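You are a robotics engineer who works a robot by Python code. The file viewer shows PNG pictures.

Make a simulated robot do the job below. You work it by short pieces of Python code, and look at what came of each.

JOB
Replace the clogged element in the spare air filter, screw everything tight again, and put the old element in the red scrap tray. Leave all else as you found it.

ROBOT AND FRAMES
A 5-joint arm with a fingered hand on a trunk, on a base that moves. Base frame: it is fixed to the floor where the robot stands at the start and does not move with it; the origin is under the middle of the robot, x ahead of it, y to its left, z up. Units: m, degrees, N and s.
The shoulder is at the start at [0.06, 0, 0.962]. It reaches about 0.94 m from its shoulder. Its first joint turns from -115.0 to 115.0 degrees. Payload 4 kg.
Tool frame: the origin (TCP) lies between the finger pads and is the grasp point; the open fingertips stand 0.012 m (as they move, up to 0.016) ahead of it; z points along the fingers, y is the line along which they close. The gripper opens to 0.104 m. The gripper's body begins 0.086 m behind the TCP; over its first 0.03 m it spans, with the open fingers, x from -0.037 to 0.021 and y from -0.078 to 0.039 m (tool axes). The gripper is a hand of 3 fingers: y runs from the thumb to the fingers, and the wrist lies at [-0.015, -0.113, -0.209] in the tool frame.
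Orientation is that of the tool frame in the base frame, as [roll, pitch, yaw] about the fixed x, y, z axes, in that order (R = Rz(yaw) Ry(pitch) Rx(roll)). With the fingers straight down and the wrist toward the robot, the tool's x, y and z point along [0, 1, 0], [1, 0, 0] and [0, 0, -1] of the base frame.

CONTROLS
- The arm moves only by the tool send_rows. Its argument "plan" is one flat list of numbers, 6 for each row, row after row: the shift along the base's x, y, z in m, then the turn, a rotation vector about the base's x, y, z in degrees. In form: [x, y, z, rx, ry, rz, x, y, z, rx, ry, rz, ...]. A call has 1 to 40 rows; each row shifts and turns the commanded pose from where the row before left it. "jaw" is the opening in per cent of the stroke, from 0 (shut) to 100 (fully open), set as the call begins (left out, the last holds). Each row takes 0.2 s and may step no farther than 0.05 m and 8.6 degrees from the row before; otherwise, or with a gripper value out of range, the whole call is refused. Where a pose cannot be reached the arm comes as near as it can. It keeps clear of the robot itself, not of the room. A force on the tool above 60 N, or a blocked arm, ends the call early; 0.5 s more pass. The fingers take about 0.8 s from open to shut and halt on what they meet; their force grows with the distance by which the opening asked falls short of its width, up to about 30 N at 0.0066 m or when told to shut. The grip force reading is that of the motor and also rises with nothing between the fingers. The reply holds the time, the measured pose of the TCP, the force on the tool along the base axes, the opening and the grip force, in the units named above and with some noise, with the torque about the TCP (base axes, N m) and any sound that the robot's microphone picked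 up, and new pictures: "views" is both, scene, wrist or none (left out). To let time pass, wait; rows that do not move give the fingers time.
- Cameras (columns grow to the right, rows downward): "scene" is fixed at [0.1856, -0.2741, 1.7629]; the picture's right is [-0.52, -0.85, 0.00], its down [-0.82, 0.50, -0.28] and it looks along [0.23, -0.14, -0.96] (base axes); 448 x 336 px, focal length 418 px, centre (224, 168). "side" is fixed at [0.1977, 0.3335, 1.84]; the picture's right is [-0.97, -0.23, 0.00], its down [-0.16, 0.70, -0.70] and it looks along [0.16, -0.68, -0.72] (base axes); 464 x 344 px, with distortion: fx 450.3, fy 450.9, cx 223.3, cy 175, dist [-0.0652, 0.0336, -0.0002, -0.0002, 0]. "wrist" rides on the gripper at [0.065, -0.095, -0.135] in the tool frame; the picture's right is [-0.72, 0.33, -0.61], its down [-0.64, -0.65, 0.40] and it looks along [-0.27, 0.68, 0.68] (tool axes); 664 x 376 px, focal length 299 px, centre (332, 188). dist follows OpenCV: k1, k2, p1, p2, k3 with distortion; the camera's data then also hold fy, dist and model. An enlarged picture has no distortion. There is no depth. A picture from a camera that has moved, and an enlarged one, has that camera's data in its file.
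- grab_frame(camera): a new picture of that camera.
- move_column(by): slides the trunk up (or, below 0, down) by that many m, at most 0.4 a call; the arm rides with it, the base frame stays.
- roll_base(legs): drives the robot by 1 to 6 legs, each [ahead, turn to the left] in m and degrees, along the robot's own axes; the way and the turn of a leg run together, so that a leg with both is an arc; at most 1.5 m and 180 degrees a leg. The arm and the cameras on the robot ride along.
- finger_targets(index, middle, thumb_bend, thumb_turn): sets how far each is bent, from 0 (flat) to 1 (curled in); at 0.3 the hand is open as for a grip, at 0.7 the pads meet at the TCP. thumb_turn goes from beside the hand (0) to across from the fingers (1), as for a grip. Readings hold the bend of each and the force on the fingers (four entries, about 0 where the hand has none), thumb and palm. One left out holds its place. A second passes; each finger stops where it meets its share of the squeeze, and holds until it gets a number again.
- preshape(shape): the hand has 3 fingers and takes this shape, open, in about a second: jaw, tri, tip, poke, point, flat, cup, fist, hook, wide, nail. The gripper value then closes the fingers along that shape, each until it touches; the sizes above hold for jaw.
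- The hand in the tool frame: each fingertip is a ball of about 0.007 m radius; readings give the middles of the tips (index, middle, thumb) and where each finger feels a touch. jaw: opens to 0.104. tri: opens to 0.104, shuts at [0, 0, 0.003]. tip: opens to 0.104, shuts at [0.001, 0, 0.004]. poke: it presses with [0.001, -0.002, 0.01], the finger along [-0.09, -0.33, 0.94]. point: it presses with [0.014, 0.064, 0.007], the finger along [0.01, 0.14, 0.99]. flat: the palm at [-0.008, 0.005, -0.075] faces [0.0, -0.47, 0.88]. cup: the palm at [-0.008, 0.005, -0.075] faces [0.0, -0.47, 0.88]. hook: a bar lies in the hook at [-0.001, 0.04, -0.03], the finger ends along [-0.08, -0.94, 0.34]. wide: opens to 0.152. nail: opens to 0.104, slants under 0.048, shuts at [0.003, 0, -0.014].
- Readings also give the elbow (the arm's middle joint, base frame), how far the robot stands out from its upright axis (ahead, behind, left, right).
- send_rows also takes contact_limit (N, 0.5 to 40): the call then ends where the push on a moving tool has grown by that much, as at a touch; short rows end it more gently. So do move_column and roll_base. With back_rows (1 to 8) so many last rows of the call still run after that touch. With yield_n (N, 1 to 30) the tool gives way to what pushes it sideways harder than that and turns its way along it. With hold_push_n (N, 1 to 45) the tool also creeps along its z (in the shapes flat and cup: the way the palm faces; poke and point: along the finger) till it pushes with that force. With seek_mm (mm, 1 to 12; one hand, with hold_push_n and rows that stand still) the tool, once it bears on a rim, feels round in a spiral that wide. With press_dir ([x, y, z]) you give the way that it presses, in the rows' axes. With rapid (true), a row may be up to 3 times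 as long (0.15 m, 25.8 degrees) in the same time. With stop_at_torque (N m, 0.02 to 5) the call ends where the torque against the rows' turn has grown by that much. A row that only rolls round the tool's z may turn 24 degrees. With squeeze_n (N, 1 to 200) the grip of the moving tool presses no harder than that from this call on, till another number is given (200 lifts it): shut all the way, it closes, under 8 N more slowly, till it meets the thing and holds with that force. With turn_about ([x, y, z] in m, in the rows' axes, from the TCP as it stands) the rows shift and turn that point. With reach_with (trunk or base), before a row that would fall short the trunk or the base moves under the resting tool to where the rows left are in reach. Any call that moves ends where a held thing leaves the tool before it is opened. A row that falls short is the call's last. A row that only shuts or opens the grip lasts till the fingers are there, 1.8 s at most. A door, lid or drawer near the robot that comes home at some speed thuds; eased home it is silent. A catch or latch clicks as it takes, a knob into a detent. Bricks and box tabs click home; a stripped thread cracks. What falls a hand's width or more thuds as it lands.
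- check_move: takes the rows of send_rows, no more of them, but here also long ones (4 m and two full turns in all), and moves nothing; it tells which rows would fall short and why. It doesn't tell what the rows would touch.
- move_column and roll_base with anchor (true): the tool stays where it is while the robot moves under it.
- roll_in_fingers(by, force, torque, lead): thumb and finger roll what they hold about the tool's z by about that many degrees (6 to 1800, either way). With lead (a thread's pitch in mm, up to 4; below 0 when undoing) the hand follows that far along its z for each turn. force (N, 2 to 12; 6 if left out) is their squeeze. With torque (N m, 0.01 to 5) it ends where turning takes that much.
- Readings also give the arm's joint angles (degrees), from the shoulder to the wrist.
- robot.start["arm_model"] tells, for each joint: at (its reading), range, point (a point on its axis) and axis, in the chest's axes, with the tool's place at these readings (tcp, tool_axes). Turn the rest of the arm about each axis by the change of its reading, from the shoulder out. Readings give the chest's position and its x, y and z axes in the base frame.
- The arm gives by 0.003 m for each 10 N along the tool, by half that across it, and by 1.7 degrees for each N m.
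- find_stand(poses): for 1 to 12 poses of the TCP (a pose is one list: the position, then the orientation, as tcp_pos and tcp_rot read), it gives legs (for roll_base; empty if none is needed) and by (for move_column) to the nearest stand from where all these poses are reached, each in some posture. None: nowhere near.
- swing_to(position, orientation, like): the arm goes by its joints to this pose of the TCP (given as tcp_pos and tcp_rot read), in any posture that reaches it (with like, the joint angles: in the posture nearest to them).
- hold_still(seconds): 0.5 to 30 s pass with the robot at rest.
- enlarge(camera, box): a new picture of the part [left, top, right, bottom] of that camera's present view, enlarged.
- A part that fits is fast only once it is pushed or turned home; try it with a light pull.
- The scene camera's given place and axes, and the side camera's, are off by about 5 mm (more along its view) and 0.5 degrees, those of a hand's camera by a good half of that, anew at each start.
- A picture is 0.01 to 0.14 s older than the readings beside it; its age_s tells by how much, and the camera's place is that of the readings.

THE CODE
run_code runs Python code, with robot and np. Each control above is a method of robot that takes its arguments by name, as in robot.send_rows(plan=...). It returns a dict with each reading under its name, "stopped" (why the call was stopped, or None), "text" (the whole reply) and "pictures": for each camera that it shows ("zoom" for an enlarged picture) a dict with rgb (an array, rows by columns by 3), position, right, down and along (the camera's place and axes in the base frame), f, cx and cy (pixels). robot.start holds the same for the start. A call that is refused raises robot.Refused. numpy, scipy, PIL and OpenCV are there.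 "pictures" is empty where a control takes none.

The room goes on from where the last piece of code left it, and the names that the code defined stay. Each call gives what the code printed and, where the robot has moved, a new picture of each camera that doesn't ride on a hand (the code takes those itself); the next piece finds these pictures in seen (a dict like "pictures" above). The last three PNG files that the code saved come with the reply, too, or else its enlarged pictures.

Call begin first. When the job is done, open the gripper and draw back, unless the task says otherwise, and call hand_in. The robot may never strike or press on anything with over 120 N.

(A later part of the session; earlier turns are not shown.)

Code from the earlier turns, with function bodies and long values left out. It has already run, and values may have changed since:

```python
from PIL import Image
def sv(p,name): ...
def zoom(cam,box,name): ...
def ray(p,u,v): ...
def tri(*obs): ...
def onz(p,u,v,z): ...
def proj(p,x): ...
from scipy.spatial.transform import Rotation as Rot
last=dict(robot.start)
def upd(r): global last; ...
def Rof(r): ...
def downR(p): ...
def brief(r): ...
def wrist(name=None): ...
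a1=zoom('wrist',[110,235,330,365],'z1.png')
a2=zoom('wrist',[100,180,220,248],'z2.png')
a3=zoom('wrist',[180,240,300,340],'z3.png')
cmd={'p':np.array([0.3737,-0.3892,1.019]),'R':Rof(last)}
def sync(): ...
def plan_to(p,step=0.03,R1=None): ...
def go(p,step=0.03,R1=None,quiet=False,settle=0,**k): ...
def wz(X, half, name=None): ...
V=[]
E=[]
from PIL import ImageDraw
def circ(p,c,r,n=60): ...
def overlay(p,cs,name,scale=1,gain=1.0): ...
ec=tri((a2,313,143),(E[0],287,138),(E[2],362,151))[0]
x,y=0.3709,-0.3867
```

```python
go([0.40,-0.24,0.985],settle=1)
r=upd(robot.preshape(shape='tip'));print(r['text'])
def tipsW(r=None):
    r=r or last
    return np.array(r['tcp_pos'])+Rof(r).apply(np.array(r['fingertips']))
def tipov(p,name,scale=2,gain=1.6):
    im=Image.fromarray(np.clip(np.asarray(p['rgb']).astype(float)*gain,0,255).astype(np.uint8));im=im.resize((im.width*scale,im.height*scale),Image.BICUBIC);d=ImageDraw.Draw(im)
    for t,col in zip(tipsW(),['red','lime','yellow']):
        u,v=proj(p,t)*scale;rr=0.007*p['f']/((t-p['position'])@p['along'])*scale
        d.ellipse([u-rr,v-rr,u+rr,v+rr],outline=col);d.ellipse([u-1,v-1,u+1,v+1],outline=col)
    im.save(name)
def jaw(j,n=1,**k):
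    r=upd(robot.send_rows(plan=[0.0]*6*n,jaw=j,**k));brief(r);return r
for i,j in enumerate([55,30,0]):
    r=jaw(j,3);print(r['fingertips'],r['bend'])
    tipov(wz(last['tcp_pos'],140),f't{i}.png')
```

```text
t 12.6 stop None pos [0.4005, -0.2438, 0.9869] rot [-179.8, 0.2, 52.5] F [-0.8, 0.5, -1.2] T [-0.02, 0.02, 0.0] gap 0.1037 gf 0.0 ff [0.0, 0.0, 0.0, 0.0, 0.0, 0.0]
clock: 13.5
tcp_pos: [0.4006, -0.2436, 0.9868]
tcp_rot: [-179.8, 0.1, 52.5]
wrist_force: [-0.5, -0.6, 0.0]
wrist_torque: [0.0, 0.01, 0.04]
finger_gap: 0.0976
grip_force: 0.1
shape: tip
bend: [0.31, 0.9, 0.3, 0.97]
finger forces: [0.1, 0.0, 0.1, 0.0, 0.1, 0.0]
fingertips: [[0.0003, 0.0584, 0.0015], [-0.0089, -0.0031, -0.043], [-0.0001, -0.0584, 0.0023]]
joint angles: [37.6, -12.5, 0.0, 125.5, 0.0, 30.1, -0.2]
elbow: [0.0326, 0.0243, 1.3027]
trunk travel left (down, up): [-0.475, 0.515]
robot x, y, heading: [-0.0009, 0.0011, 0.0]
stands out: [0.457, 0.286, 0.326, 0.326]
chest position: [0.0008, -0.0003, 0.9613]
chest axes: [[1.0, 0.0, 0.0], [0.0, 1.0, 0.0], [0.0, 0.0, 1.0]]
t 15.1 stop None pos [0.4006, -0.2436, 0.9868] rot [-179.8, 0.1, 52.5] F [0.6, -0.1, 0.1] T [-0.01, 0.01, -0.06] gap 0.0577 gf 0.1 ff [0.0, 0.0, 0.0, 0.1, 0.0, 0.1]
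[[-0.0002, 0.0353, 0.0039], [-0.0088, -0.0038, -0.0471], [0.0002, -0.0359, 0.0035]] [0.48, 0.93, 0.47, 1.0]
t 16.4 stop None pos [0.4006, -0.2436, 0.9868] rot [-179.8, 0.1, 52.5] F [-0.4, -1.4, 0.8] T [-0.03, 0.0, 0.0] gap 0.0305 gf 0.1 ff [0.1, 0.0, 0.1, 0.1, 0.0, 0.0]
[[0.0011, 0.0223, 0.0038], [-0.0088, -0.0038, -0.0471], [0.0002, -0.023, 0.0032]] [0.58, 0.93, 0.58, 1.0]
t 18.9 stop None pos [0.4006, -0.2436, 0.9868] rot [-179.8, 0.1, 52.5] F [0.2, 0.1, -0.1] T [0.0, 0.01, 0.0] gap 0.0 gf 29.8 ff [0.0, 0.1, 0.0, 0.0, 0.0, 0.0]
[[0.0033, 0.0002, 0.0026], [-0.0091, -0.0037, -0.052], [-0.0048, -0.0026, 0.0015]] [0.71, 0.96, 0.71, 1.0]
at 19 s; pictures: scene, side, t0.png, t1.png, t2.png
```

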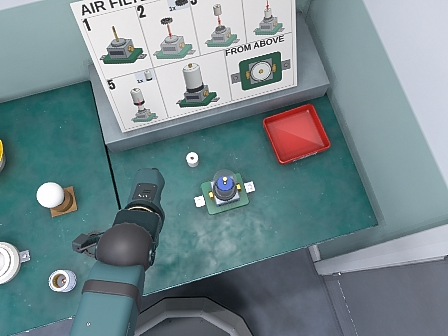

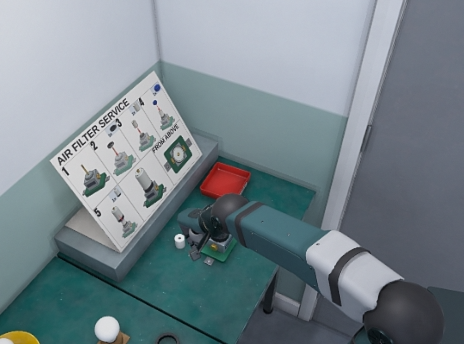

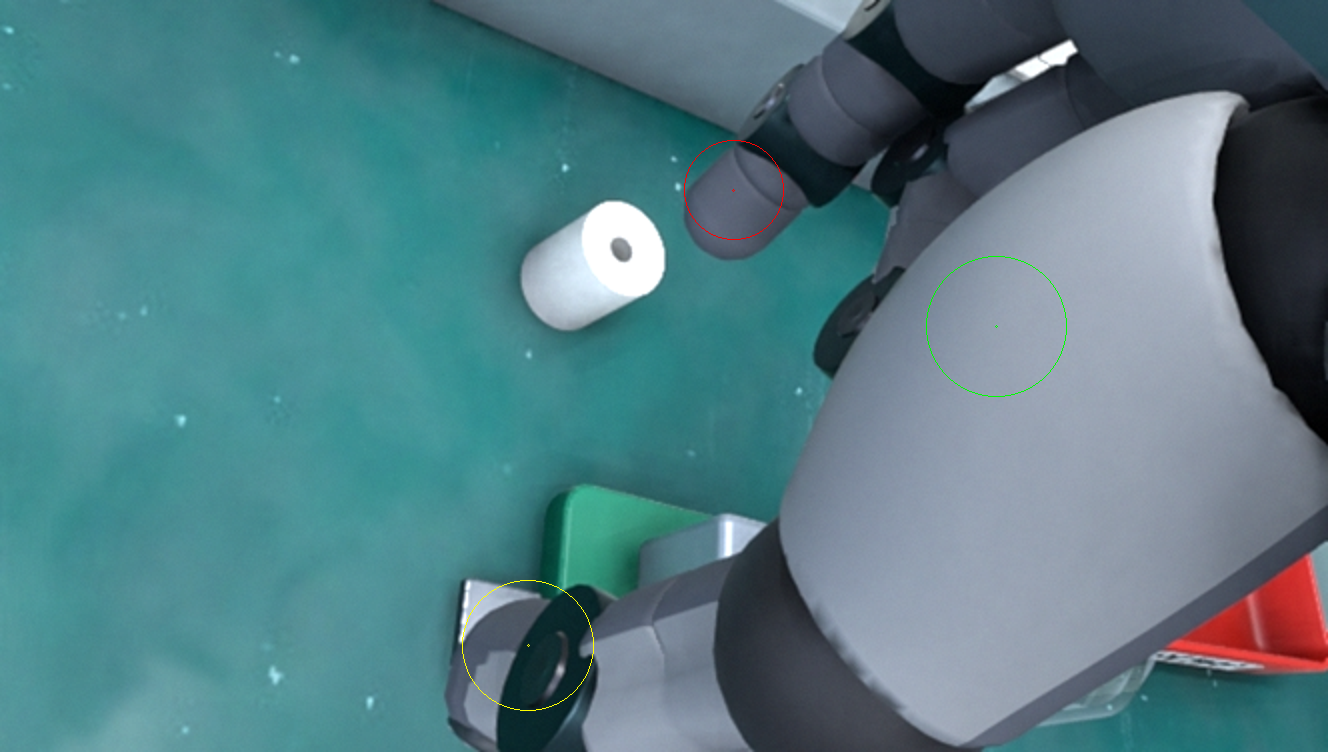

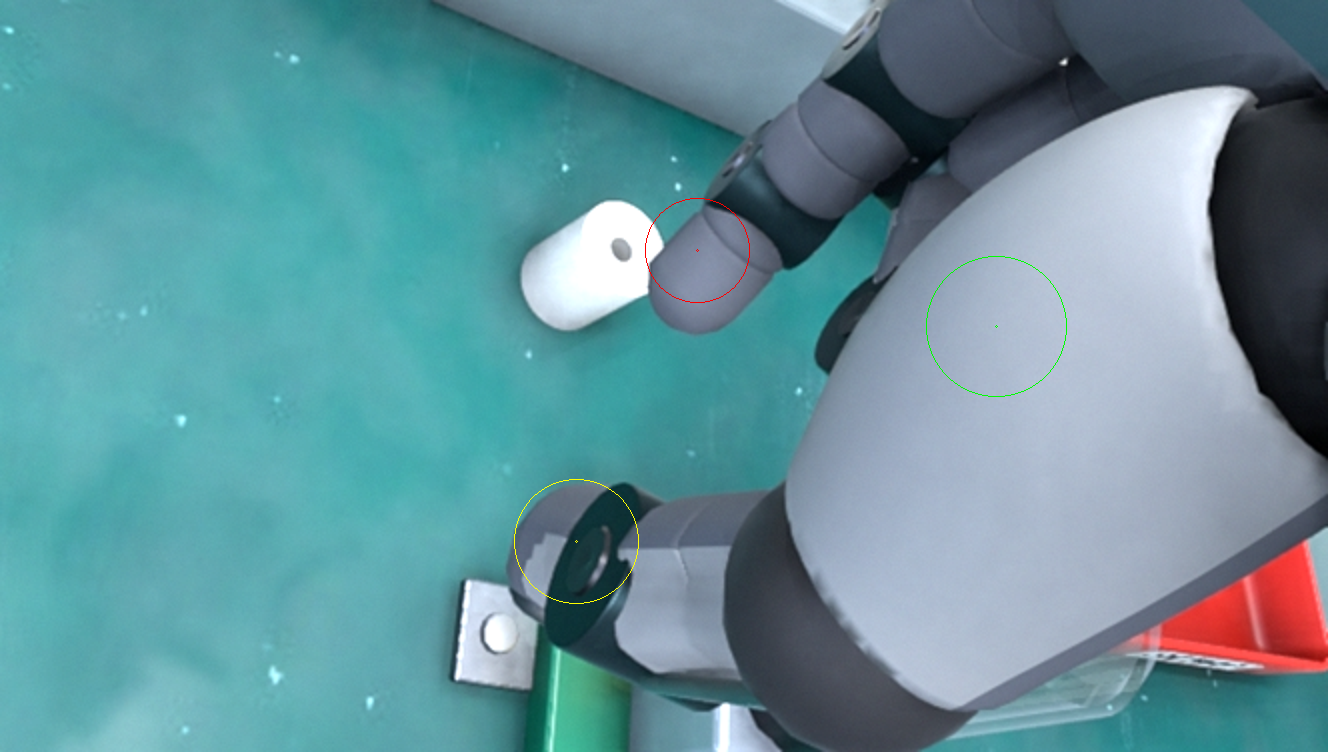

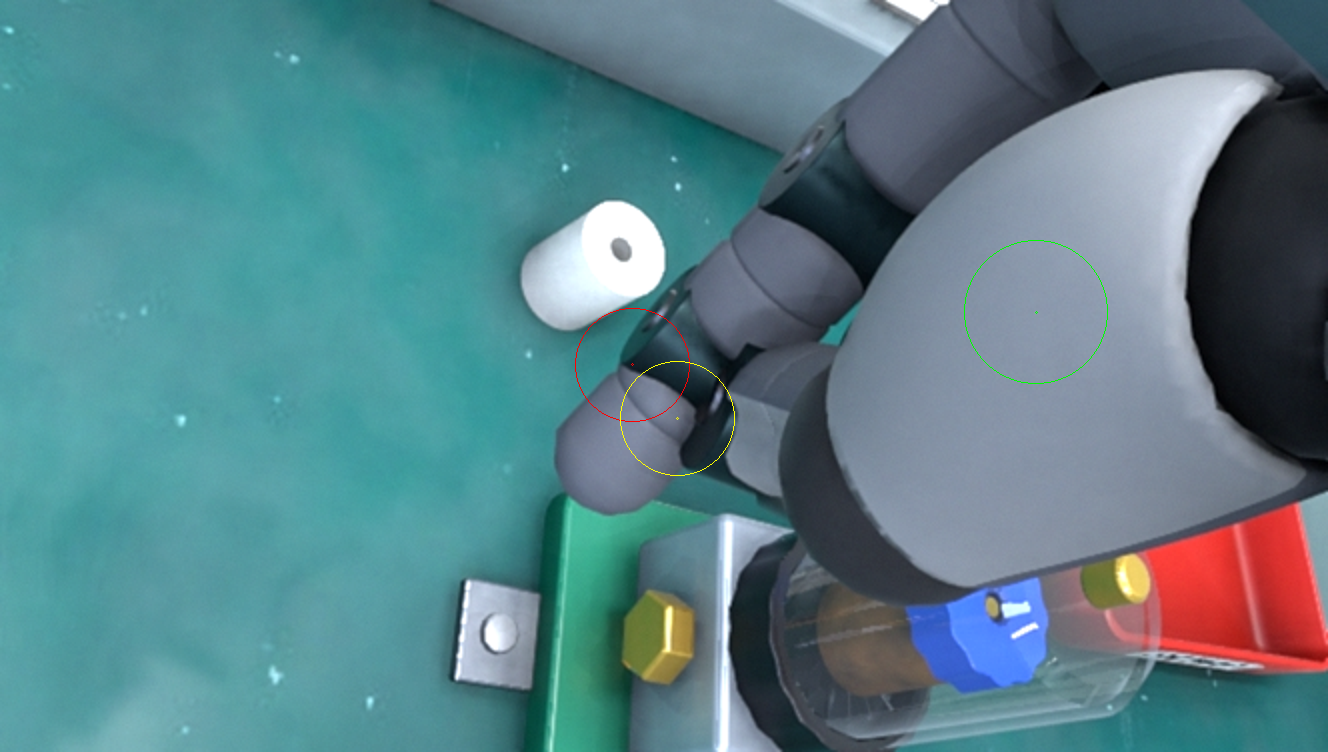

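```python
jaw(35,2)
go([0.40,-0.24,0.83],settle=1)
r=go([0.40,-0.24,0.795],step=0.002,contact_limit=2.0)
print(r['text']);print(tipsW())
r=upd(robot.hold_still(seconds=0.5));brief(r);print(tipsW())
```

```text
t 22.7 stop None pos [0.4006, -0.2436, 0.9868] rot [-179.8, 0.1, 52.5] F [-0.6, -0.1, -0.7] T [-0.03, -0.03, -0.01] gap 0.034 gf 0.1 ff [0.0, 0.0, 0.0, 0.1, 0.1, 0.0]
t 24.6 stop None pos [0.3974, -0.2417, 0.8283] rot [-179.8, 0.1, 52.5] F [-0.4, -0.1, -0.4] T [-0.01, -0.02, -0.03] gap 0.034 gf 0.1 ff [0.1, 0.0, 0.1, 0.1, 0.1, 0.1]
t 27.4 stop stopped in row 12: the force on the tool changed by as much as was asked; the commanded pose now lies on the row's line, as far along as the tool got pos [0.3997, -0.2407, 0.8125] rot [-179.9, 0.0, 52.7] F [-0.1, -0.1, 0.4] T [0.02, 0.0, 0.01] gap 0.0341 gf 0.1 ff [0.7, 0.0, 0.0, 0.0, 0.0, 0.0]
clock: 27.4
tcp_pos: [0.3997, -0.2407, 0.8125]
tcp_rot: [-179.9, 0.0, 52.7]
wrist_force: [-0.1, -0.1, 0.4]
wrist_torque: [0.02, 0.0, 0.01]
finger_gap: 0.0341
grip_force: 0.1
shape: tip
bend: [0.55, 0.93, 0.58, 1.0]
finger forces: [0.7, 0.0, 0.0, 0.0, 0.0, 0.0]
fingertips: [[0.0, 0.0248, 0.0035], [-0.0093, -0.004, -0.0469], [0.0007, -0.0265, 0.0028]]
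touch: [[0.0026, 0.0282, 0.0122], -, -]
joint angles: [37.3, 6.2, 0.0, 139.9, 0.0, -2.9, 0.0]
elbow: [0.1186, -0.0431, 1.2966]
joints allow a turn about the tool's z of: [0.0, 0.0]
trunk travel left (down, up): [-0.475, 0.515]
robot x, y, heading: [-0.0009, 0.0011, 0.0]
stands out: [0.445, 0.286, 0.326, 0.326]
chest position: [0.0008, -0.0003, 0.9613]
chest axes: [[1.0, 0.0, 0.0], [0.0, 1.0, 0.0], [0.0, 0.0, 1.0]]
stopped in row 12: the force on the tool changed by as much as was asked; the commanded pose now lies on the row's line, as far along as the tool got
[[ 0.41942285 -0.25572479  0.80895672]
 [ 0.39094753 -0.24572356  0.85940691]
 [ 0.37904029 -0.22408154  0.80974626]]
t 27.9 stop None pos [0.3997, -0.2407, 0.8125] rot [-179.8, 0.0, 52.7] F [-0.2, -0.8, 0.8] T [-0.01, 0.0, -0.02] gap 0.0341 gf 0.1 ff [0.6, 0.0, 0.0, 0.1, 0.0, 0.1]
[[ 0.4194179  -0.25572102  0.80891345]
 [ 0.39101266 -0.24577317  0.85941368]
 [ 0.3790365  -0.22407865  0.80979252]]
at 28 s; pictures: scene, side
```

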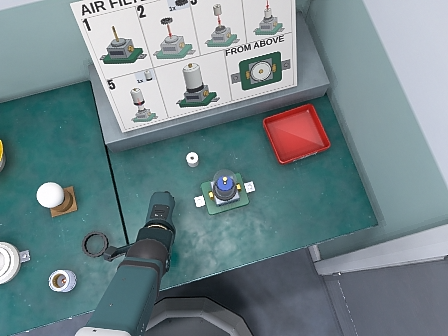

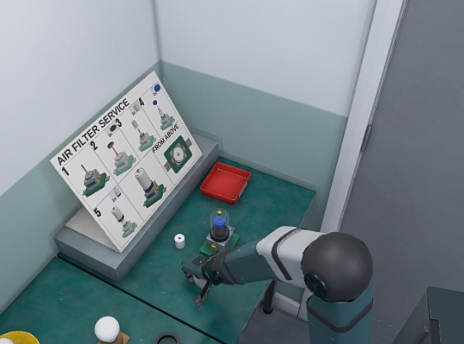

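```python
def servo(p,tol=0.0005,n=4,quiet=False):
    p=np.array(p,float)
    for i in range(n):
        e=p-np.array(last['tcp_pos'])
        eR=(downR(p)*Rof(last).inv()).as_rotvec(degrees=True)
        if np.linalg.norm(e)<tol and np.linalg.norm(eR)<0.5: break
        upd(robot.send_rows(plan=[float(x) for x in list(e*0.8)+list(eR*0.5)]+[0.0]*12))
    cmd['p']=p;cmd['R']=downR(p)
    if not quiet: brief(last)
go([0.40,-0.24,0.99])
upd(robot.preshape(shape='jaw'))
FX,FY=0.3709,-0.3867
go([FX,FY,0.99],settle=1,jaw=80)
servo([FX,FY,0.99])
go([FX,FY,0.92],step=0.005,contact_limit=3)
servo([FX,FY,0.92])
tipov(wz(last['tcp_pos'],150),'t0.png')
```

```text
t 29.8 stop None pos [0.3995, -0.2368, 0.9908] rot [180.0, -0.2, 52.7] F [0.9, -0.5, 0.2] T [-0.01, 0.0, 0.0] gap 0.0358 gf 0.0 ff [0.0, 0.0, 0.1, 0.1, 0.1, 0.0]
t 32.4 stop None pos [0.3729, -0.3864, 0.9922] rot [179.9, -0.2, 36.9] F [-0.1, 0.0, 1.3] T [0.01, 0.0, 0.01] gap 0.084 gf 0.0 ff [0.1, 0.0, 0.2, 0.1, 0.1, 0.0]
t 35.1 stop None pos [0.3698, -0.3865, 0.9896] rot [-179.6, 0.1, 37.0] F [0.7, 0.4, -0.8] T [-0.02, 0.0, 0.01] gap 0.084 gf 0.0 ff [0.0, 0.0, 0.1, 0.0, 0.0, 0.0]
t 38.4 stop None pos [0.3704, -0.3869, 0.9191] rot [-179.7, 0.0, 36.9] F [-0.1, -0.3, 0.1] T [0.0, 0.03, -0.01] gap 0.084 gf 0.1 ff [0.0, 0.0, 0.1, 0.0, 0.0, 0.0]
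t 41.3 stop None pos [0.37, -0.3861, 0.9204] rot [179.9, 0.1, 37.1] F [0.1, -0.4, 0.1] T [0.02, -0.05, 0.01] gap 0.084 gf 0.1 ff [0.0, 0.0, 0.0, 0.0, 0.0, 0.0]
at 41 s; pictures: scene, side, t0.png
```

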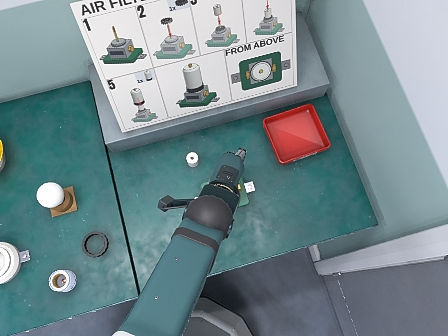

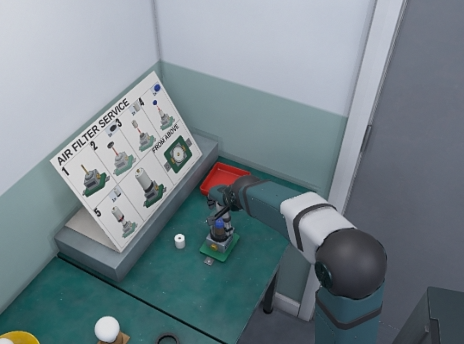

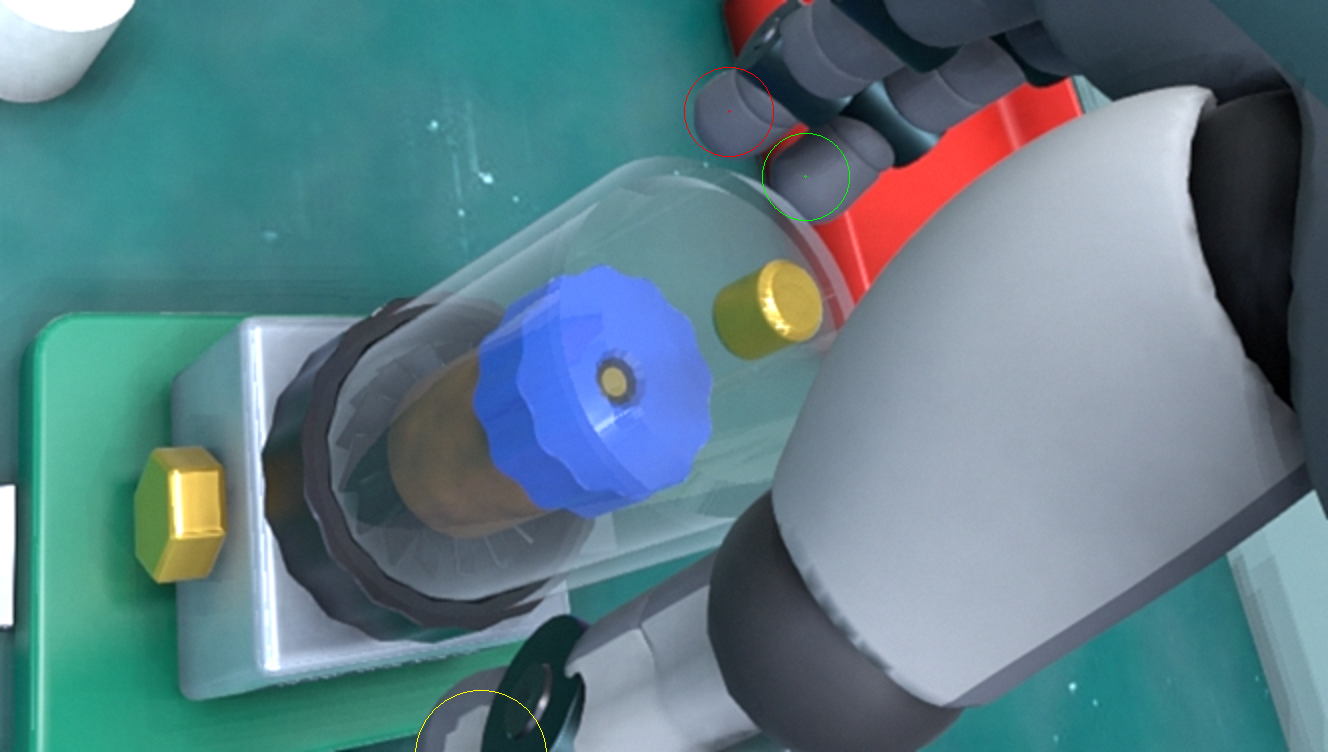

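```python
r=jaw(0,4,squeeze_n=4);print(r['text'])
def toolW(x,r=None):
    r=r or last
    return np.array(r['tcp_pos'])+Rof(r).apply(np.array(x,float))
r=upd(robot.hold_still(seconds=1));print(r['text']);print(r['touch'])
tipov(wz(last['tcp_pos'],150),'t0.png')
```

```text
t 44.1 stop None pos [0.3698, -0.3875, 0.921] rot [179.9, 0.1, 37.1] F [1.0, -2.1, 0.0] T [-0.01, -0.02, -0.03] gap 0.0437 gf 4.1 ff [3.8, 1.3, 0.1, 0.0, 3.1, 0.1]
clock: 44.1
tcp_pos: [0.3698, -0.3875, 0.921]
tcp_rot: [179.9, 0.1, 37.1]
wrist_force: [1.0, -2.1, 0.0]
mean force: [0.49, -0.83, 0.0]
wrist_torque: [-0.01, -0.02, -0.03]
finger_gap: 0.0437
grip_force: 4.1
shape: jaw
bend: [0.53, 0.54, 0.52, 1.0]
finger forces: [3.8, 1.3, 0.1, 0.0, 3.1, 0.1]
fingertips: [[0.0063, 0.0299, 0.0042], [-0.0112, 0.0271, 0.0038], [0.001, -0.0293, 0.0035]]
touch: [[0.006, 0.0255, 0.0045], [-0.0079, 0.0233, 0.0042], [0.0, -0.0248, 0.0033]]
joint angles: [53.0, 5.0, 0.0, 119.0, 0.0, 18.9, -0.1]
elbow: [0.1038, -0.054, 1.299]
joints allow a turn about the tool's z of: [0.0, 0.0]
trunk travel left (down, up): [-0.475, 0.515]
robot x, y, heading: [-0.0009, 0.0011, 0.0]
stands out: [0.416, 0.286, 0.326, 0.449]
chest position: [0.0009, -0.0005, 0.9613]
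chest axes: [[1.0, 0.0, -0.0002], [0.0, 1.0, 0.0002], [0.0002, -0.0002, 1.0]]
clock: 45.1
tcp_pos: [0.3698, -0.3875, 0.921]
tcp_rot: [179.9, 0.1, 37.1]
wrist_force: [0.4, -2.0, 0.4]
mean force: [1.18, -2.06, 0.25]
wrist_torque: [-0.02, 0.0, -0.01]
finger_gap: 0.0437
grip_force: 4.0
shape: jaw
bend: [0.53, 0.54, 0.52, 1.0]
finger forces: [3.8, 1.3, 0.1, 0.0, 3.1, 0.1]
fingertips: [[0.0063, 0.0299, 0.0042], [-0.0112, 0.0271, 0.0038], [0.001, -0.0293, 0.0035]]
touch: [[0.0054, 0.025, 0.0042], [-0.0069, 0.0226, 0.004], [-0.0005, -0.0238, 0.0034]]
joint angles: [53.0, 5.0, 0.0, 119.0, 0.0, 18.8, -0.1]
elbow: [0.1038, -0.054, 1.299]
trunk travel left (down, up): [-0.475, 0.515]
robot x, y, heading: [-0.0009, 0.0011, 0.0]
stands out: [0.416, 0.286, 0.326, 0.449]
chest position: [0.0009, -0.0005, 0.9613]
chest axes: [[1.0, 0.0, -0.0002], [0.0, 1.0, 0.0002], [0.0002, -0.0002, 1.0]]
[[0.0054, 0.025, 0.0042], [-0.0069, 0.0226, 0.004], [-0.0005, -0.0238, 0.0034]]
at 45 s; pictures: scene, side, t0.png
```

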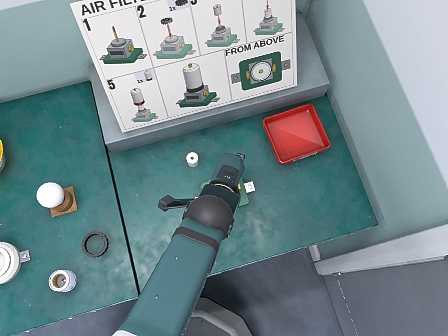

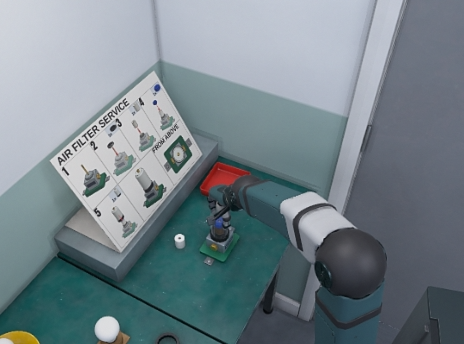

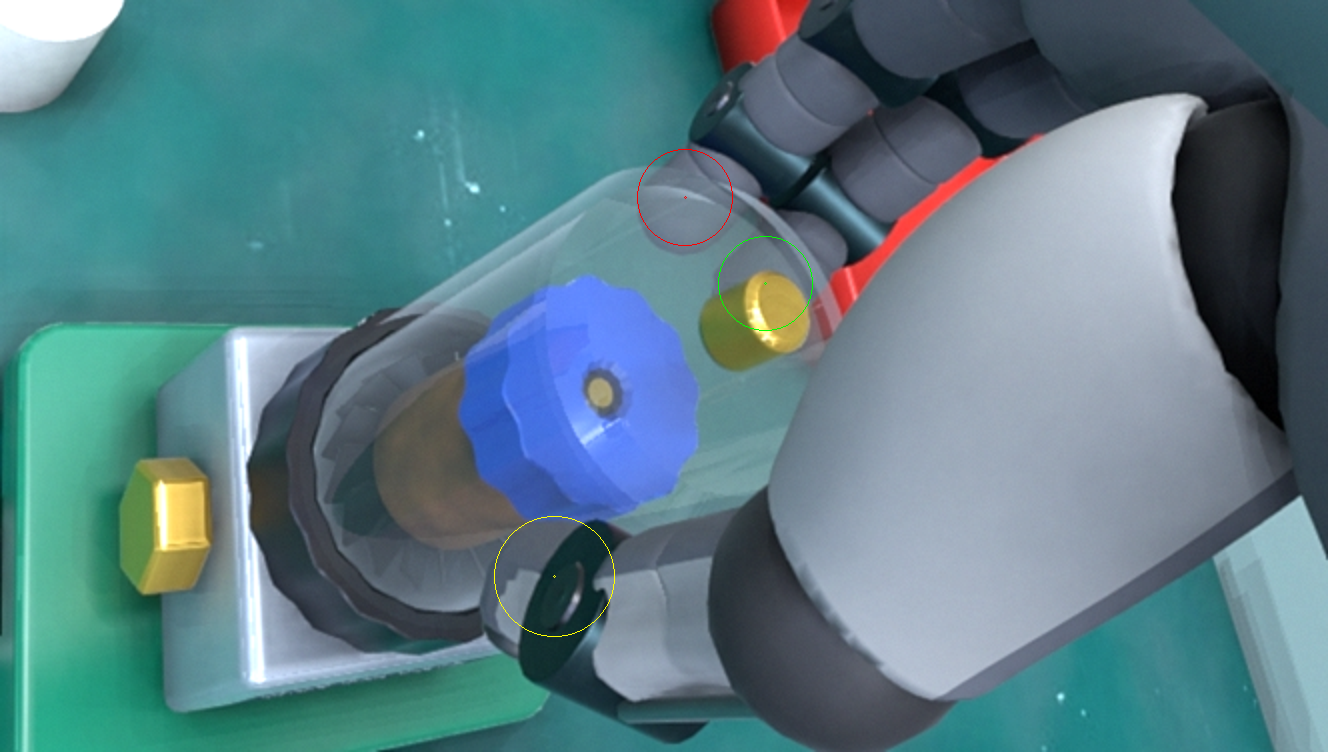

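```python
FX,FY=0.3716,-0.3867
jaw(80,2,squeeze_n=200)
go([FX,FY,0.98],step=0.02)
upd(robot.preshape(shape='tip'))
jaw(65,2)
servo([FX,FY,0.98])
go([FX,FY,0.922],step=0.005,contact_limit=3)
servo([FX,FY,0.922])
b0=wz([FX,FY,0.89],130,'b0.png')
r=upd(robot.roll_in_fingers(by=-90,force=10,lead=-2));print(r['text'])
b1=wz([FX,FY,0.89],130,'b1.png')
```

```text
t 46.5 stop None pos [0.3707, -0.3858, 0.9208] rot [179.9, 0.1, 37.1] F [0.1, 0.3, -0.3] T [0.02, 0.02, 0.0] gap 0.0826 gf 0.1 ff [0.1, 0.0, 0.0, 0.1, 0.0, 0.0]
t 47.8 stop None pos [0.3706, -0.3857, 0.9814] rot [180.0, 0.0, 37.2] F [0.6, 0.5, 0.5] T [-0.01, -0.01, 0.02] gap 0.0827 gf 0.0 ff [0.1, 0.1, 0.0, 0.0, 0.0, 0.0]
t 49.9 stop None pos [0.3703, -0.3861, 0.9815] rot [180.0, 0.0, 37.2] F [-0.1, -0.1, 1.2] T [0.01, -0.02, 0.03] gap 0.0675 gf 0.1 ff [0.1, 0.0, 0.0, 0.1, 0.1, 0.0]
t 52.6 stop None pos [0.3708, -0.387, 0.9798] rot [179.9, 0.0, 37.2] F [0.9, -0.2, 0.0] T [0.0, 0.01, -0.04] gap 0.0675 gf 0.0 ff [0.0, 0.0, 0.1, 0.1, 0.0, 0.0]
t 55.5 stop None pos [0.3734, -0.3878, 0.9212] rot [179.9, 0.0, 37.2] F [1.0, -0.4, -0.1] T [-0.03, 0.04, 0.0] gap 0.0675 gf 0.1 ff [0.0, 0.0, 0.1, 0.0, 0.0, 0.0]
t 58.3 stop None pos [0.3695, -0.3872, 0.9197] rot [-179.9, -0.1, 37.0] F [0.1, 1.0, 0.3] T [0.0, 0.0, 0.02] gap 0.0675 gf 0.1 ff [0.0, 0.0, 0.0, 0.0, 0.0, 0.1]
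clock: 62.1
tcp_pos: [0.3707, -0.3876, 0.9201]
tcp_rot: [-179.8, -0.1, 36.7]
wrist_force: [0.8, 0.1, -0.2]
mean force: [0.68, -1.3, -0.09]
wrist_torque: [-0.01, -0.01, -0.04]
finger_gap: 0.0426
grip_force: 10.1
shape: tip
bend: [0.55, 1.0, 0.53, 1.0]
finger forces: [10.4, 0.0, 0.0, 0.0, 8.8, 0.0]
fingertips: [[-0.0005, 0.0262, 0.004], [-0.0096, -0.0022, -0.0595], [0.0011, -0.0312, 0.0031]]
touch: [[0.0009, 0.0225, 0.0046], -, [-0.0005, -0.0252, 0.0027]]
joint angles: [53.1, 5.3, 0.0, 118.5, 0.0, 19.3, 0.1]
elbow: [0.1025, -0.0543, 1.2973]
trunk travel left (down, up): [-0.475, 0.515]
robot x, y, heading: [-0.0009, 0.0011, 0.0]
stands out: [0.412, 0.286, 0.326, 0.435]
chest position: [0.0009, -0.0005, 0.9613]
chest axes: [[1.0, 0.0, -0.0001], [0.0, 1.0, 0.0002], [0.0001, -0.0002, 1.0]]
fingers rolled: 0.0
strokes: 0
stopped: the wrist has no room to roll
at 62 s; pictures: scene, side, b0.png, b1.png
```

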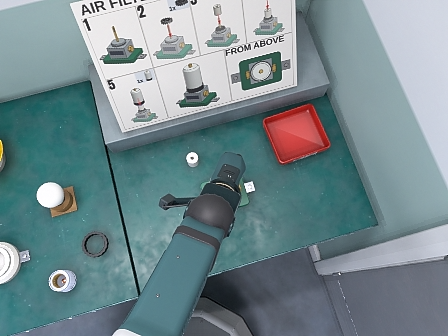

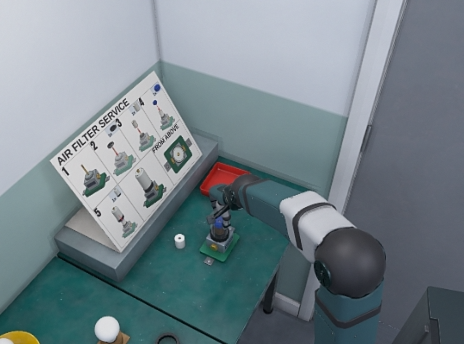

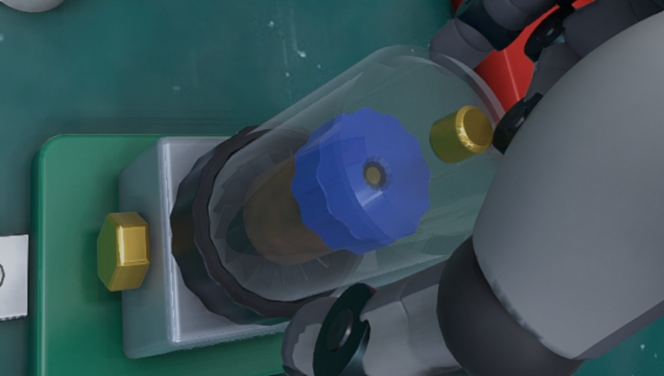

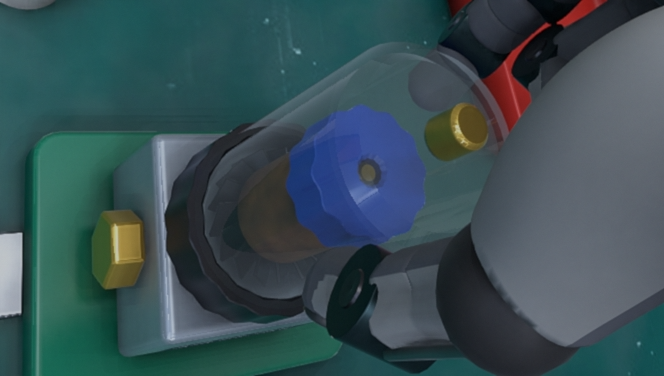

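```python
try:
    r=upd(robot.roll_in_fingers(by=-30,force=8));print(r['text'])
except robot.Refused as e: print('refused',e)
sync()
print(robot.check_move(plan=[0,0,0,0,0,8]*3)['text'])
```

```text
clock: 69.0
tcp_pos: [0.3711, -0.3889, 0.9208]
tcp_rot: [-179.8, -0.2, 36.9]
wrist_force: [-0.3, -0.3, -0.3]
wrist_torque: [-0.02, -0.01, -0.03]
finger_gap: 0.0512
grip_force: 0.1
shape: tip
bend: [0.51, 0.96, 0.5, 1.0]
finger forces: [0.1, 0.0, 0.1, 0.1, 0.1, 0.0]
fingertips: [[0.0006, 0.0318, 0.0045], [-0.0092, -0.0024, -0.0521], [-0.0018, -0.0349, 0.0033]]
joint angles: [53.0, 5.3, 0.0, 118.5, 0.0, 19.3, 0.1]
elbow: [0.1009, -0.0555, 1.2943]
trunk travel left (down, up): [-0.475, 0.515]
robot x, y, heading: [-0.0009, 0.0011, 0.0]
stands out: [0.413, 0.286, 0.326, 0.435]
chest position: [0.0008, -0.0003, 0.9613]
chest axes: [[1.0, -0.0001, 0.0], [0.0001, 1.0, 0.0], [0.0, 0.0, 1.0]]
fingers rolled: -28.0
strokes: 3
would fall short: row 1, 2, 3 (row 1: the arm can't take that pose from this posture; short by 0.001 m and 7.0 degrees; no clear posture reaches the last pose from here; with reach_with the robot looks for a place from which the rows are in reach)
fingertips at the last pose, as now bent (base frame): [[0.399, -0.403, 0.917], [0.364, -0.394, 0.973], [0.34, -0.372, 0.918]]
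at 69 s; pictures: scene, side
```

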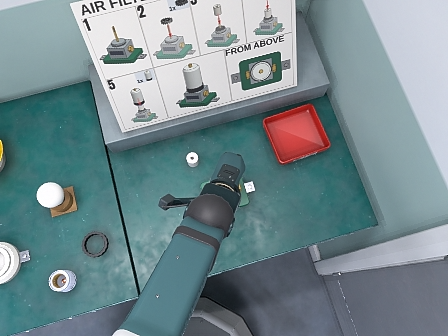

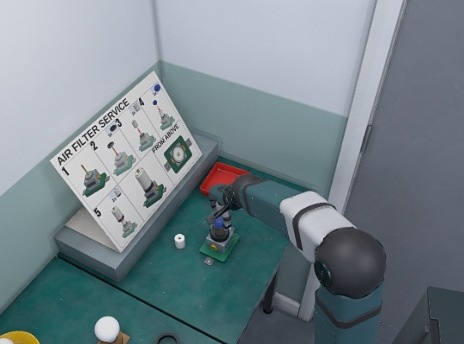

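```python
import cv2
from scipy.ndimage import map_coordinates
def top(p,c,z,half=0.04,n=400,gain=2.0):
    # rectified view of the plane z; right = +x, up = +y
    s=np.linspace(-half,half,n);X,Y=np.meshgrid(c[0]+s,c[1]-s)
    P=np.stack([X,Y,np.full_like(X,z)],-1)-p['position']
    zz=P@p['along'];u=p['cx']+p['f']*(P@p['right'])/zz;v=p['cy']+p['f']*(P@p['down'])/zz
    im=cv2.remap(np.asarray(p['rgb']).astype(np.uint8),u.astype(np.float32),v.astype(np.float32),cv2.INTER_CUBIC)
    return np.clip(im.astype(float)*gain,0,255).astype(np.uint8)
b2=wz([FX,FY,0.89],130,'b2.png')
CX,CY=0.3709,-0.3867
Image.fromarray(np.hstack([top(b,[CX,CY],0.867,gain=2.5) for b in (b0,b1,b2)])).save('c.png')
```

```text
at 69 s; pictures: b2.png, c.png
```

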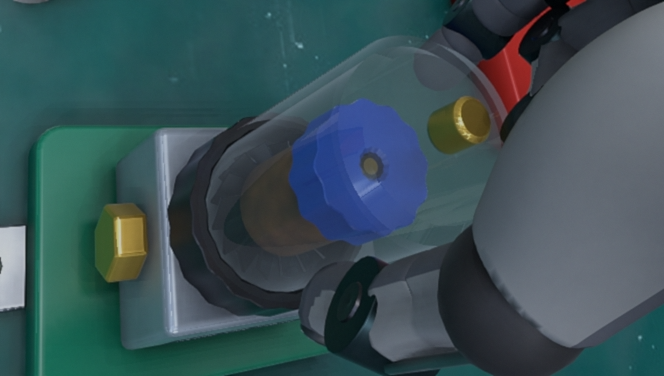

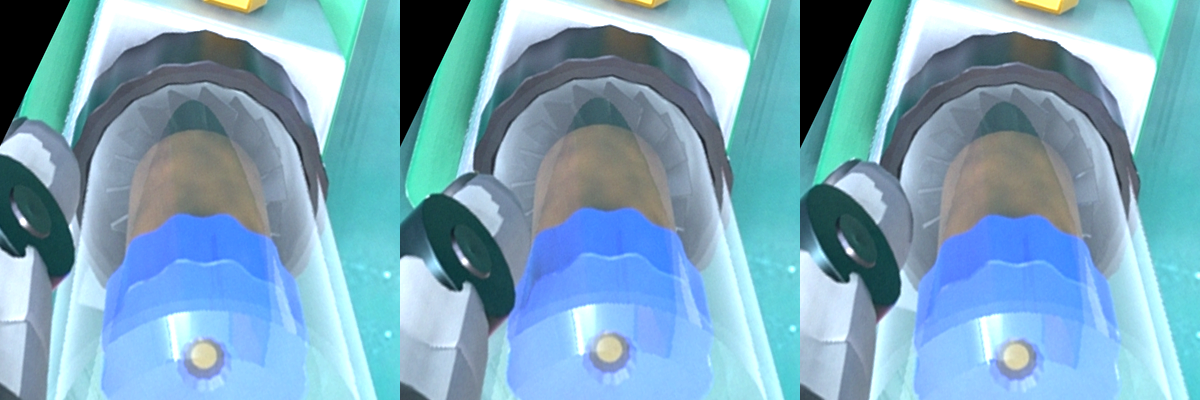

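```python
AM=robot.start['arm_model']
TA=np.array(AM['tool_axes']); 
aT=TA@np.array(AM['axis'][6]); wT=TA@(np.array(AM['point'][5])-np.array(AM['tcp']))
aT2=TA.T@np.array(AM['axis'][6])
print(aT,aT2,wT)
SB=0.602;CB=np.sqrt(1-SB**2)
WT=np.array([-0.0154,-0.113,-0.209])
PZ=0.004
def pose(P,psi,pz=None):
    # P: pinch centre (world); psi: azimuth of the pinch line against the arm's plane (deg, ccw from above)
    pz=PZ if pz is None else pz
    P=np.array(P,float);c=np.array([0.0608,-0.0003]);al=np.arctan2(P[1]-c[1],P[0]-c[0]);ps=np.radians(psi)
    for i in range(8):
        y=np.array([np.cos(al+ps),np.sin(al+ps),0]);cp=SB/np.cos(ps)
        a=np.array([cp*np.cos(al),cp*np.sin(al),-np.sqrt(1-cp*cp)])
        z=(a-SB*y)/CB;x=np.cross(y,z);M=np.stack([x,y,z],1)
        t=P-pz*z;w=t+M@WT;al=np.arctan2(w[1]-c[1],w[0]-c[0])
    return t,Rot.from_matrix(M)
def pinch(r=None):
    return toolW([0,0,PZ],r)
def azi(R):
    y=R.apply([0,1,0]);return np.degrees(np.arctan2(y[1],y[0]))
st={'P':None,'psi':0.0}
def run(poses,settle=0,**k):
    rows=[];p0,R0=cmd['p'],cmd['R']
    for p,R in poses:
        rows+=list(p-p0)+list((R*R0.inv()).as_rotvec(degrees=True));p0,R0=p,R
    r=upd(robot.send_rows(plan=[float(x) for x in rows]+[0.0]*6*settle,**k))
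    if r['stopped']: sync()
    else: cmd['p'],cmd['R']=p0,R0
    return r
def mv(P=None,psi=None,step=0.02,dpsi=4.0,settle=0,n=None,**k):
    P0=np.array(st['P'],float);s0=st['psi']
    P=P0 if P is None else np.array(P,float);psi=s0 if psi is None else psi
    n=n or int(max(1,np.ceil(np.linalg.norm(P-P0)/step-1e-6),np.ceil(abs(psi-s0)/dpsi-1e-6)))
    r=run([pose(P0+(P-P0)*i/n,s0+(psi-s0)*i/n) for i in range(1,n+1)],settle,**k)
    if r['stopped']:
        st['P']=pinch();ss=np.linspace(s0,psi,50)
        st['psi']=float(ss[np.argmin([(pose(st['P'],s)[1]*Rof(last).inv()).magnitude() for s in ss])])
    else: st['P']=P;st['psi']=psi
    return r
def err():
    return np.round((np.array(last['tcp_pos'])-cmd['p'])*1000,1),np.round((Rof(last)*cmd['R'].inv()).as_rotvec(degrees=True),1)
for s in (-30,-20,-10,0,10,20,30):
    t,R=pose([FX,FY,0.92],s);print(s,t.round(4),R.as_euler('xyz',degrees=True).round(1),round(azi(R),1))
jaw(70,1,squeeze_n=200)
sync();st['P']=pinch()
mv([FX,FY,0.985],settle=2);print(err())
for s in (-15,-30,-15,0,15,30,15,0):
    r=mv(psi=s,settle=2);print(s,r['stopped'],err(),r['joint angles'],r['wrist_force'],r['wrist_torque'])
```

```text
[5.3210000e-05 6.0184173e-01 7.9863458e-01] [1.3307000e-04 6.0264033e-01 7.9803412e-01] [-0.01514297 -0.11338859 -0.20927294]
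-30 [ 0.3699 -0.3868  0.9236] [180.  -25.8   4.7] -85.3
-20 [ 0.3705 -0.387   0.9238] [180.  -15.9  15.3] -74.7
-10 [ 0.3711 -0.3869  0.924 ] [180.   -7.6  26.1] -63.9
0 [ 0.3716 -0.3867  0.924 ] [180.   0.  37.] -53.0
10 [ 0.372  -0.3863  0.924 ] [180.    7.6  48. ] -42.0
20 [ 0.3722 -0.3858  0.9238] [180.   15.9  59.1] -30.9
30 [ 0.3722 -0.3851  0.9236] [180.   25.8  70.2] -19.8
t 69.9 stop None pos [0.3712, -0.3889, 0.9207] rot [-179.8, -0.2, 36.9] F [0.0, 0.2, -0.2] T [0.01, 0.01, 0.04] gap 0.0724 gf 0.0 ff [0.1, 0.0, 0.0, 0.0, 0.0, 0.0]
(array([-2.3, -0.2, -0.1]), array([-0.1,  0. ,  0.1]))
-15 None (array([-0.2,  1.4,  1.2]), array([-0.1,  0. ,  0.4])) [54.1, -1.1, 0.0, 115.4, 0.0, 27.0, 18.6] [0.1, -0.4, 0.8] [0.05, 0.03, 0.02]
-30 None (array([-0.7,  1.5,  0.7]), array([-0. ,  0.1,  0.3])) [55.1, -4.3, 0.0, 122.1, 0.0, 18.3, 38.6] [-0.1, 0.8, 0.3] [0.0, 0.02, 0.03]
-15 None (array([0.6, 2. , 0.4]), array([0. , 0.2, 0.4])) [54.0, -1.1, 0.0, 115.2, 0.0, 27.5, 18.8] [0.2, -1.1, 0.4] [0.0, 0.04, 0.01]
0 None (array([-0.3,  1.8,  0.8]), array([-0.3, -0.1,  0.3])) [52.8, 0.1, 0.0, 112.7, 0.0, 29.9, -0.1] [0.0, 0.1, 0.2] [0.02, 0.0, 0.01]
15 None (array([-0.3,  0.6,  0.7]), array([-0.3,  0.1,  0.3])) [51.3, -0.1, 0.0, 113.2, 0.0, 28.2, -19.3] [-0.3, -0.2, -0.3] [0.0, 0.04, -0.01]
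30 None (array([-0.8,  1.1,  1.2]), array([-0.5, -0. ,  0.4])) [49.7, -3.0, 0.0, 118.6, 0.0, 19.9, -39.2] [0.2, 0.2, 0.5] [-0.02, -0.01, 0.01]
15 None (array([-1.2,  1.5,  1.2]), array([-0.2, -0.1,  0.3])) [51.3, -0.2, 0.0, 113.2, 0.0, 28.2, -19.1] [-0.6, -0.5, -0.3] [0.01, 0.0, -0.04]
0 None (array([-1.4,  2.3,  0.8]), array([-0.2,  0.1,  0.2])) [52.8, 0.3, 0.0, 112.5, 0.0, 30.1, -0.2] [0.5, -0.1, 0.2] [0.01, -0.01, 0.02]
at 83 s; pictures: scene, side
```

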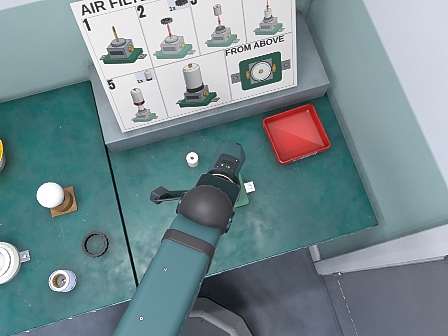

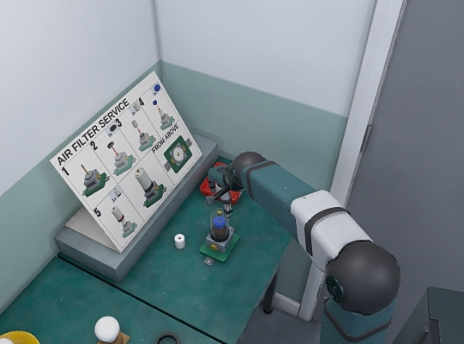

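```python
cmd['p']=cmd['p']+np.array([-0.0006,0.0015,0.0009]);cmd['R']=Rot.from_rotvec([-0.2,0,0.3],degrees=True)*cmd['R']
def learn(k=0.3):
    e=np.array(last['tcp_pos'])-cmd['p'];eR=(Rof(last)*cmd['R'].inv()).as_rotvec()
    cmd['p']=cmd['p']+k*e;cmd['R']=Rot.from_rotvec(k*eR)*cmd['R']
def ft(n=4):
    F=[];T=[]
    for i in range(n):
        r=upd(robot.send_rows(plan=[0.0]*6));F.append(r['wrist_force']);T.append(r['wrist_torque'])
    return np.mean(F,0).round(1),np.mean(T,0).round(3)
def log(tag=''):
    r=last
    print(tag,'psi',round(st['psi'],1),'az',round(azi(Rof(r)),1),'P',pinch().round(4),'F',r['wrist_force'],'T',r['wrist_torque'],'gap',r['finger_gap'],'ff',[r['finger forces'][i] for i in (0,1,4)],'tips',r['fingertips'][0],r['fingertips'][2],'STOP '+r['stopped'] if r['stopped'] else '', r.get('sound',''))
mv([FX,FY,0.96],psi=-12,settle=1);learn()
mv([FX,FY,0.918],step=0.006,contact_limit=3,settle=2);log('down');print(err())
jaw(0,3,squeeze_n=18);log('grip')
for s in range(-10,14,2):
    r=mv(psi=s,settle=1);log()
    if abs(r['wrist_torque'][2])>0.9 or r['stopped']: break
print(r['text'])
b3=wz([FX,FY,0.89],130,'b3.png')
Image.fromarray(np.hstack([top(b,[CX,CY],0.867,gain=2.5) for b in (b0,b3)])).save('c.png')
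```

```text
down psi -12 az -66.0 P [ 0.373  -0.3874  0.9189] F [0.1, -0.1, 0.4] T [0.01, 0.02, 0.0] gap 0.0728 ff [0.0, 0.1, 0.0] tips [0.0005, 0.0438, 0.0034] [-0.0007, -0.044, 0.0029]  
(array([ 1.4, -0.7,  0.9]), array([0.1, 0.1, 0.1]))
t 88.3 stop None pos [0.3724, -0.388, 0.9225] rot [-179.9, -9.2, 24.0] F [0.3, -0.4, -0.5] T [0.02, -0.01, -0.01] gap 0.0418 gf 17.6 ff [16.3, 0.0, 0.0, 0.0, 16.1, 0.1]
grip psi -12 az -66.0 P [ 0.373  -0.3877  0.9186] F [0.3, -0.4, -0.5] T [0.02, -0.01, -0.01] gap 0.0418 ff [16.3, 0.0, 16.1] tips [0.0001, 0.0265, 0.0045] [-0.0007, -0.0317, 0.0031]  
 psi -10 az -63.9 P [ 0.372  -0.3879  0.9169] F [1.5, -1.2, 2.0] T [0.01, 0.01, -0.06] gap 0.0418 ff [16.2, 0.0, 15.2] tips [0.0001, 0.0265, 0.0045] [-0.0001, -0.0308, 0.0034]  
 psi -8 az -61.8 P [ 0.3716 -0.3882  0.9169] F [2.7, 0.7, 0.6] T [-0.02, -0.02, -0.08] gap 0.0418 ff [16.0, 0.1, 15.3] tips [0.0001, 0.0265, 0.0045] [0.0007, -0.0303, 0.0031]  
 psi -6 az -59.6 P [ 0.3721 -0.3881  0.9169] F [-1.2, 0.2, 0.7] T [0.03, 0.02, -0.03] gap 0.0417 ff [16.5, 0.0, 16.7] tips [-0.0009, 0.026, 0.0037] [0.0007, -0.0303, 0.0031]  
 psi -4 az -57.5 P [ 0.3727 -0.3885  0.9185] F [1.0, 0.1, 0.6] T [0.03, -0.05, -0.02] gap 0.0415 ff [17.0, 0.1, 15.5] tips [-0.0009, 0.026, 0.0037] [0.0003, -0.03, 0.0033]  
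 psi -2 az -55.2 P [ 0.3733 -0.3876  0.9187] F [-0.8, 1.0, 1.6] T [0.02, -0.02, -0.05] gap 0.0411 ff [16.6, 0.1, 17.0] tips [0.0004, 0.0262, 0.0043] [-0.0016, -0.0307, 0.0025]  
 psi 0 az -53.1 P [ 0.3731 -0.3878  0.9187] F [1.1, 1.0, 0.3] T [0.05, -0.02, -0.03] gap 0.0411 ff [16.5, 0.0, 15.9] tips [0.0004, 0.0262, 0.0043] [-0.0016, -0.0307, 0.0025]  
 psi 2 az -51.0 P [ 0.3731 -0.3877  0.9188] F [2.1, 0.1, 0.2] T [0.07, -0.02, -0.04] gap 0.0411 ff [17.0, 0.0, 15.5] tips [0.0004, 0.0262, 0.0043] [-0.0016, -0.0307, 0.0025]  
 psi 4 az -48.6 P [ 0.3731 -0.3878  0.9188] F [1.7, 0.6, -0.1] T [0.02, -0.02, -0.03] gap 0.0411 ff [16.5, 0.0, 15.2] tips [0.0004, 0.0262, 0.0043] [-0.0016, -0.0307, 0.0025]  
 psi 6 az -46.3 P [ 0.3731 -0.3878  0.9188] F [1.4, -0.2, -0.6] T [0.03, -0.03, -0.04] gap 0.0411 ff [16.6, 0.1, 15.3] tips [0.0004, 0.0262, 0.0043] [-0.0016, -0.0307, 0.0025]  
 psi 8 az -44.2 P [ 0.3733 -0.3877  0.9187] F [0.6, -1.4, 0.1] T [0.04, -0.04, -0.06] gap 0.0411 ff [17.0, 0.0, 15.7] tips [0.0004, 0.0262, 0.0043] [-0.0016, -0.0307, 0.0025]  
 psi 10 az -42.3 P [ 0.3735 -0.3887  0.9186] F [0.4, -2.4, -0.4] T [0.07, -0.03, -0.03] gap 0.0414 ff [17.6, 0.0, 15.1] tips [-0.0005, 0.027, 0.0046] [-0.0016, -0.0307, 0.0025]  
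 psi 12 az -39.9 P [ 0.3734 -0.3888  0.9188] F [1.2, -2.9, 0.0] T [0.05, -0.07, 0.01] gap 0.0414 ff [17.6, 0.0, 14.9] tips [-0.0005, 0.027, 0.0046] [-0.0016, -0.0307, 0.0025]  
clock: 94.6
tcp_pos: [0.3738, -0.3883, 0.9227]
tcp_rot: [179.8, 9.1, 50.1]
wrist_force: [1.2, -2.9, 0.0]
wrist_torque: [0.05, -0.07, 0.01]
finger_gap: 0.0414
grip_force: 17.8
shape: tip
bend: [0.55, 1.0, 0.55, 1.0]
finger forces: [17.6, 0.0, 0.1, 0.0, 14.9, 0.0]
fingertips: [[-0.0005, 0.027, 0.0046], [-0.0091, -0.0021, -0.0584], [-0.0016, -0.0307, 0.0025]]
touch: [[-0.0001, 0.023, 0.0038], -, [0.0008, -0.0259, 0.0031]]
joint angles: [51.7, 4.9, 0.0, 118.8, 0.0, 18.1, -14.8]
elbow: [0.0978, -0.0536, 1.2968]
joints allow a turn about the tool's z of: [0.0, 0.0]
trunk travel left (down, up): [-0.475, 0.515]
robot x, y, heading: [-0.0009, 0.0011, 0.0]
stands out: [0.424, 0.286, 0.326, 0.42]
chest position: [0.0009, -0.0005, 0.9613]
chest axes: [[1.0, 0.0, -0.0001], [0.0, 1.0, 0.0002], [0.0001, -0.0002, 1.0]]
at 95 s; pictures: scene, side, b3.png, c.png
```

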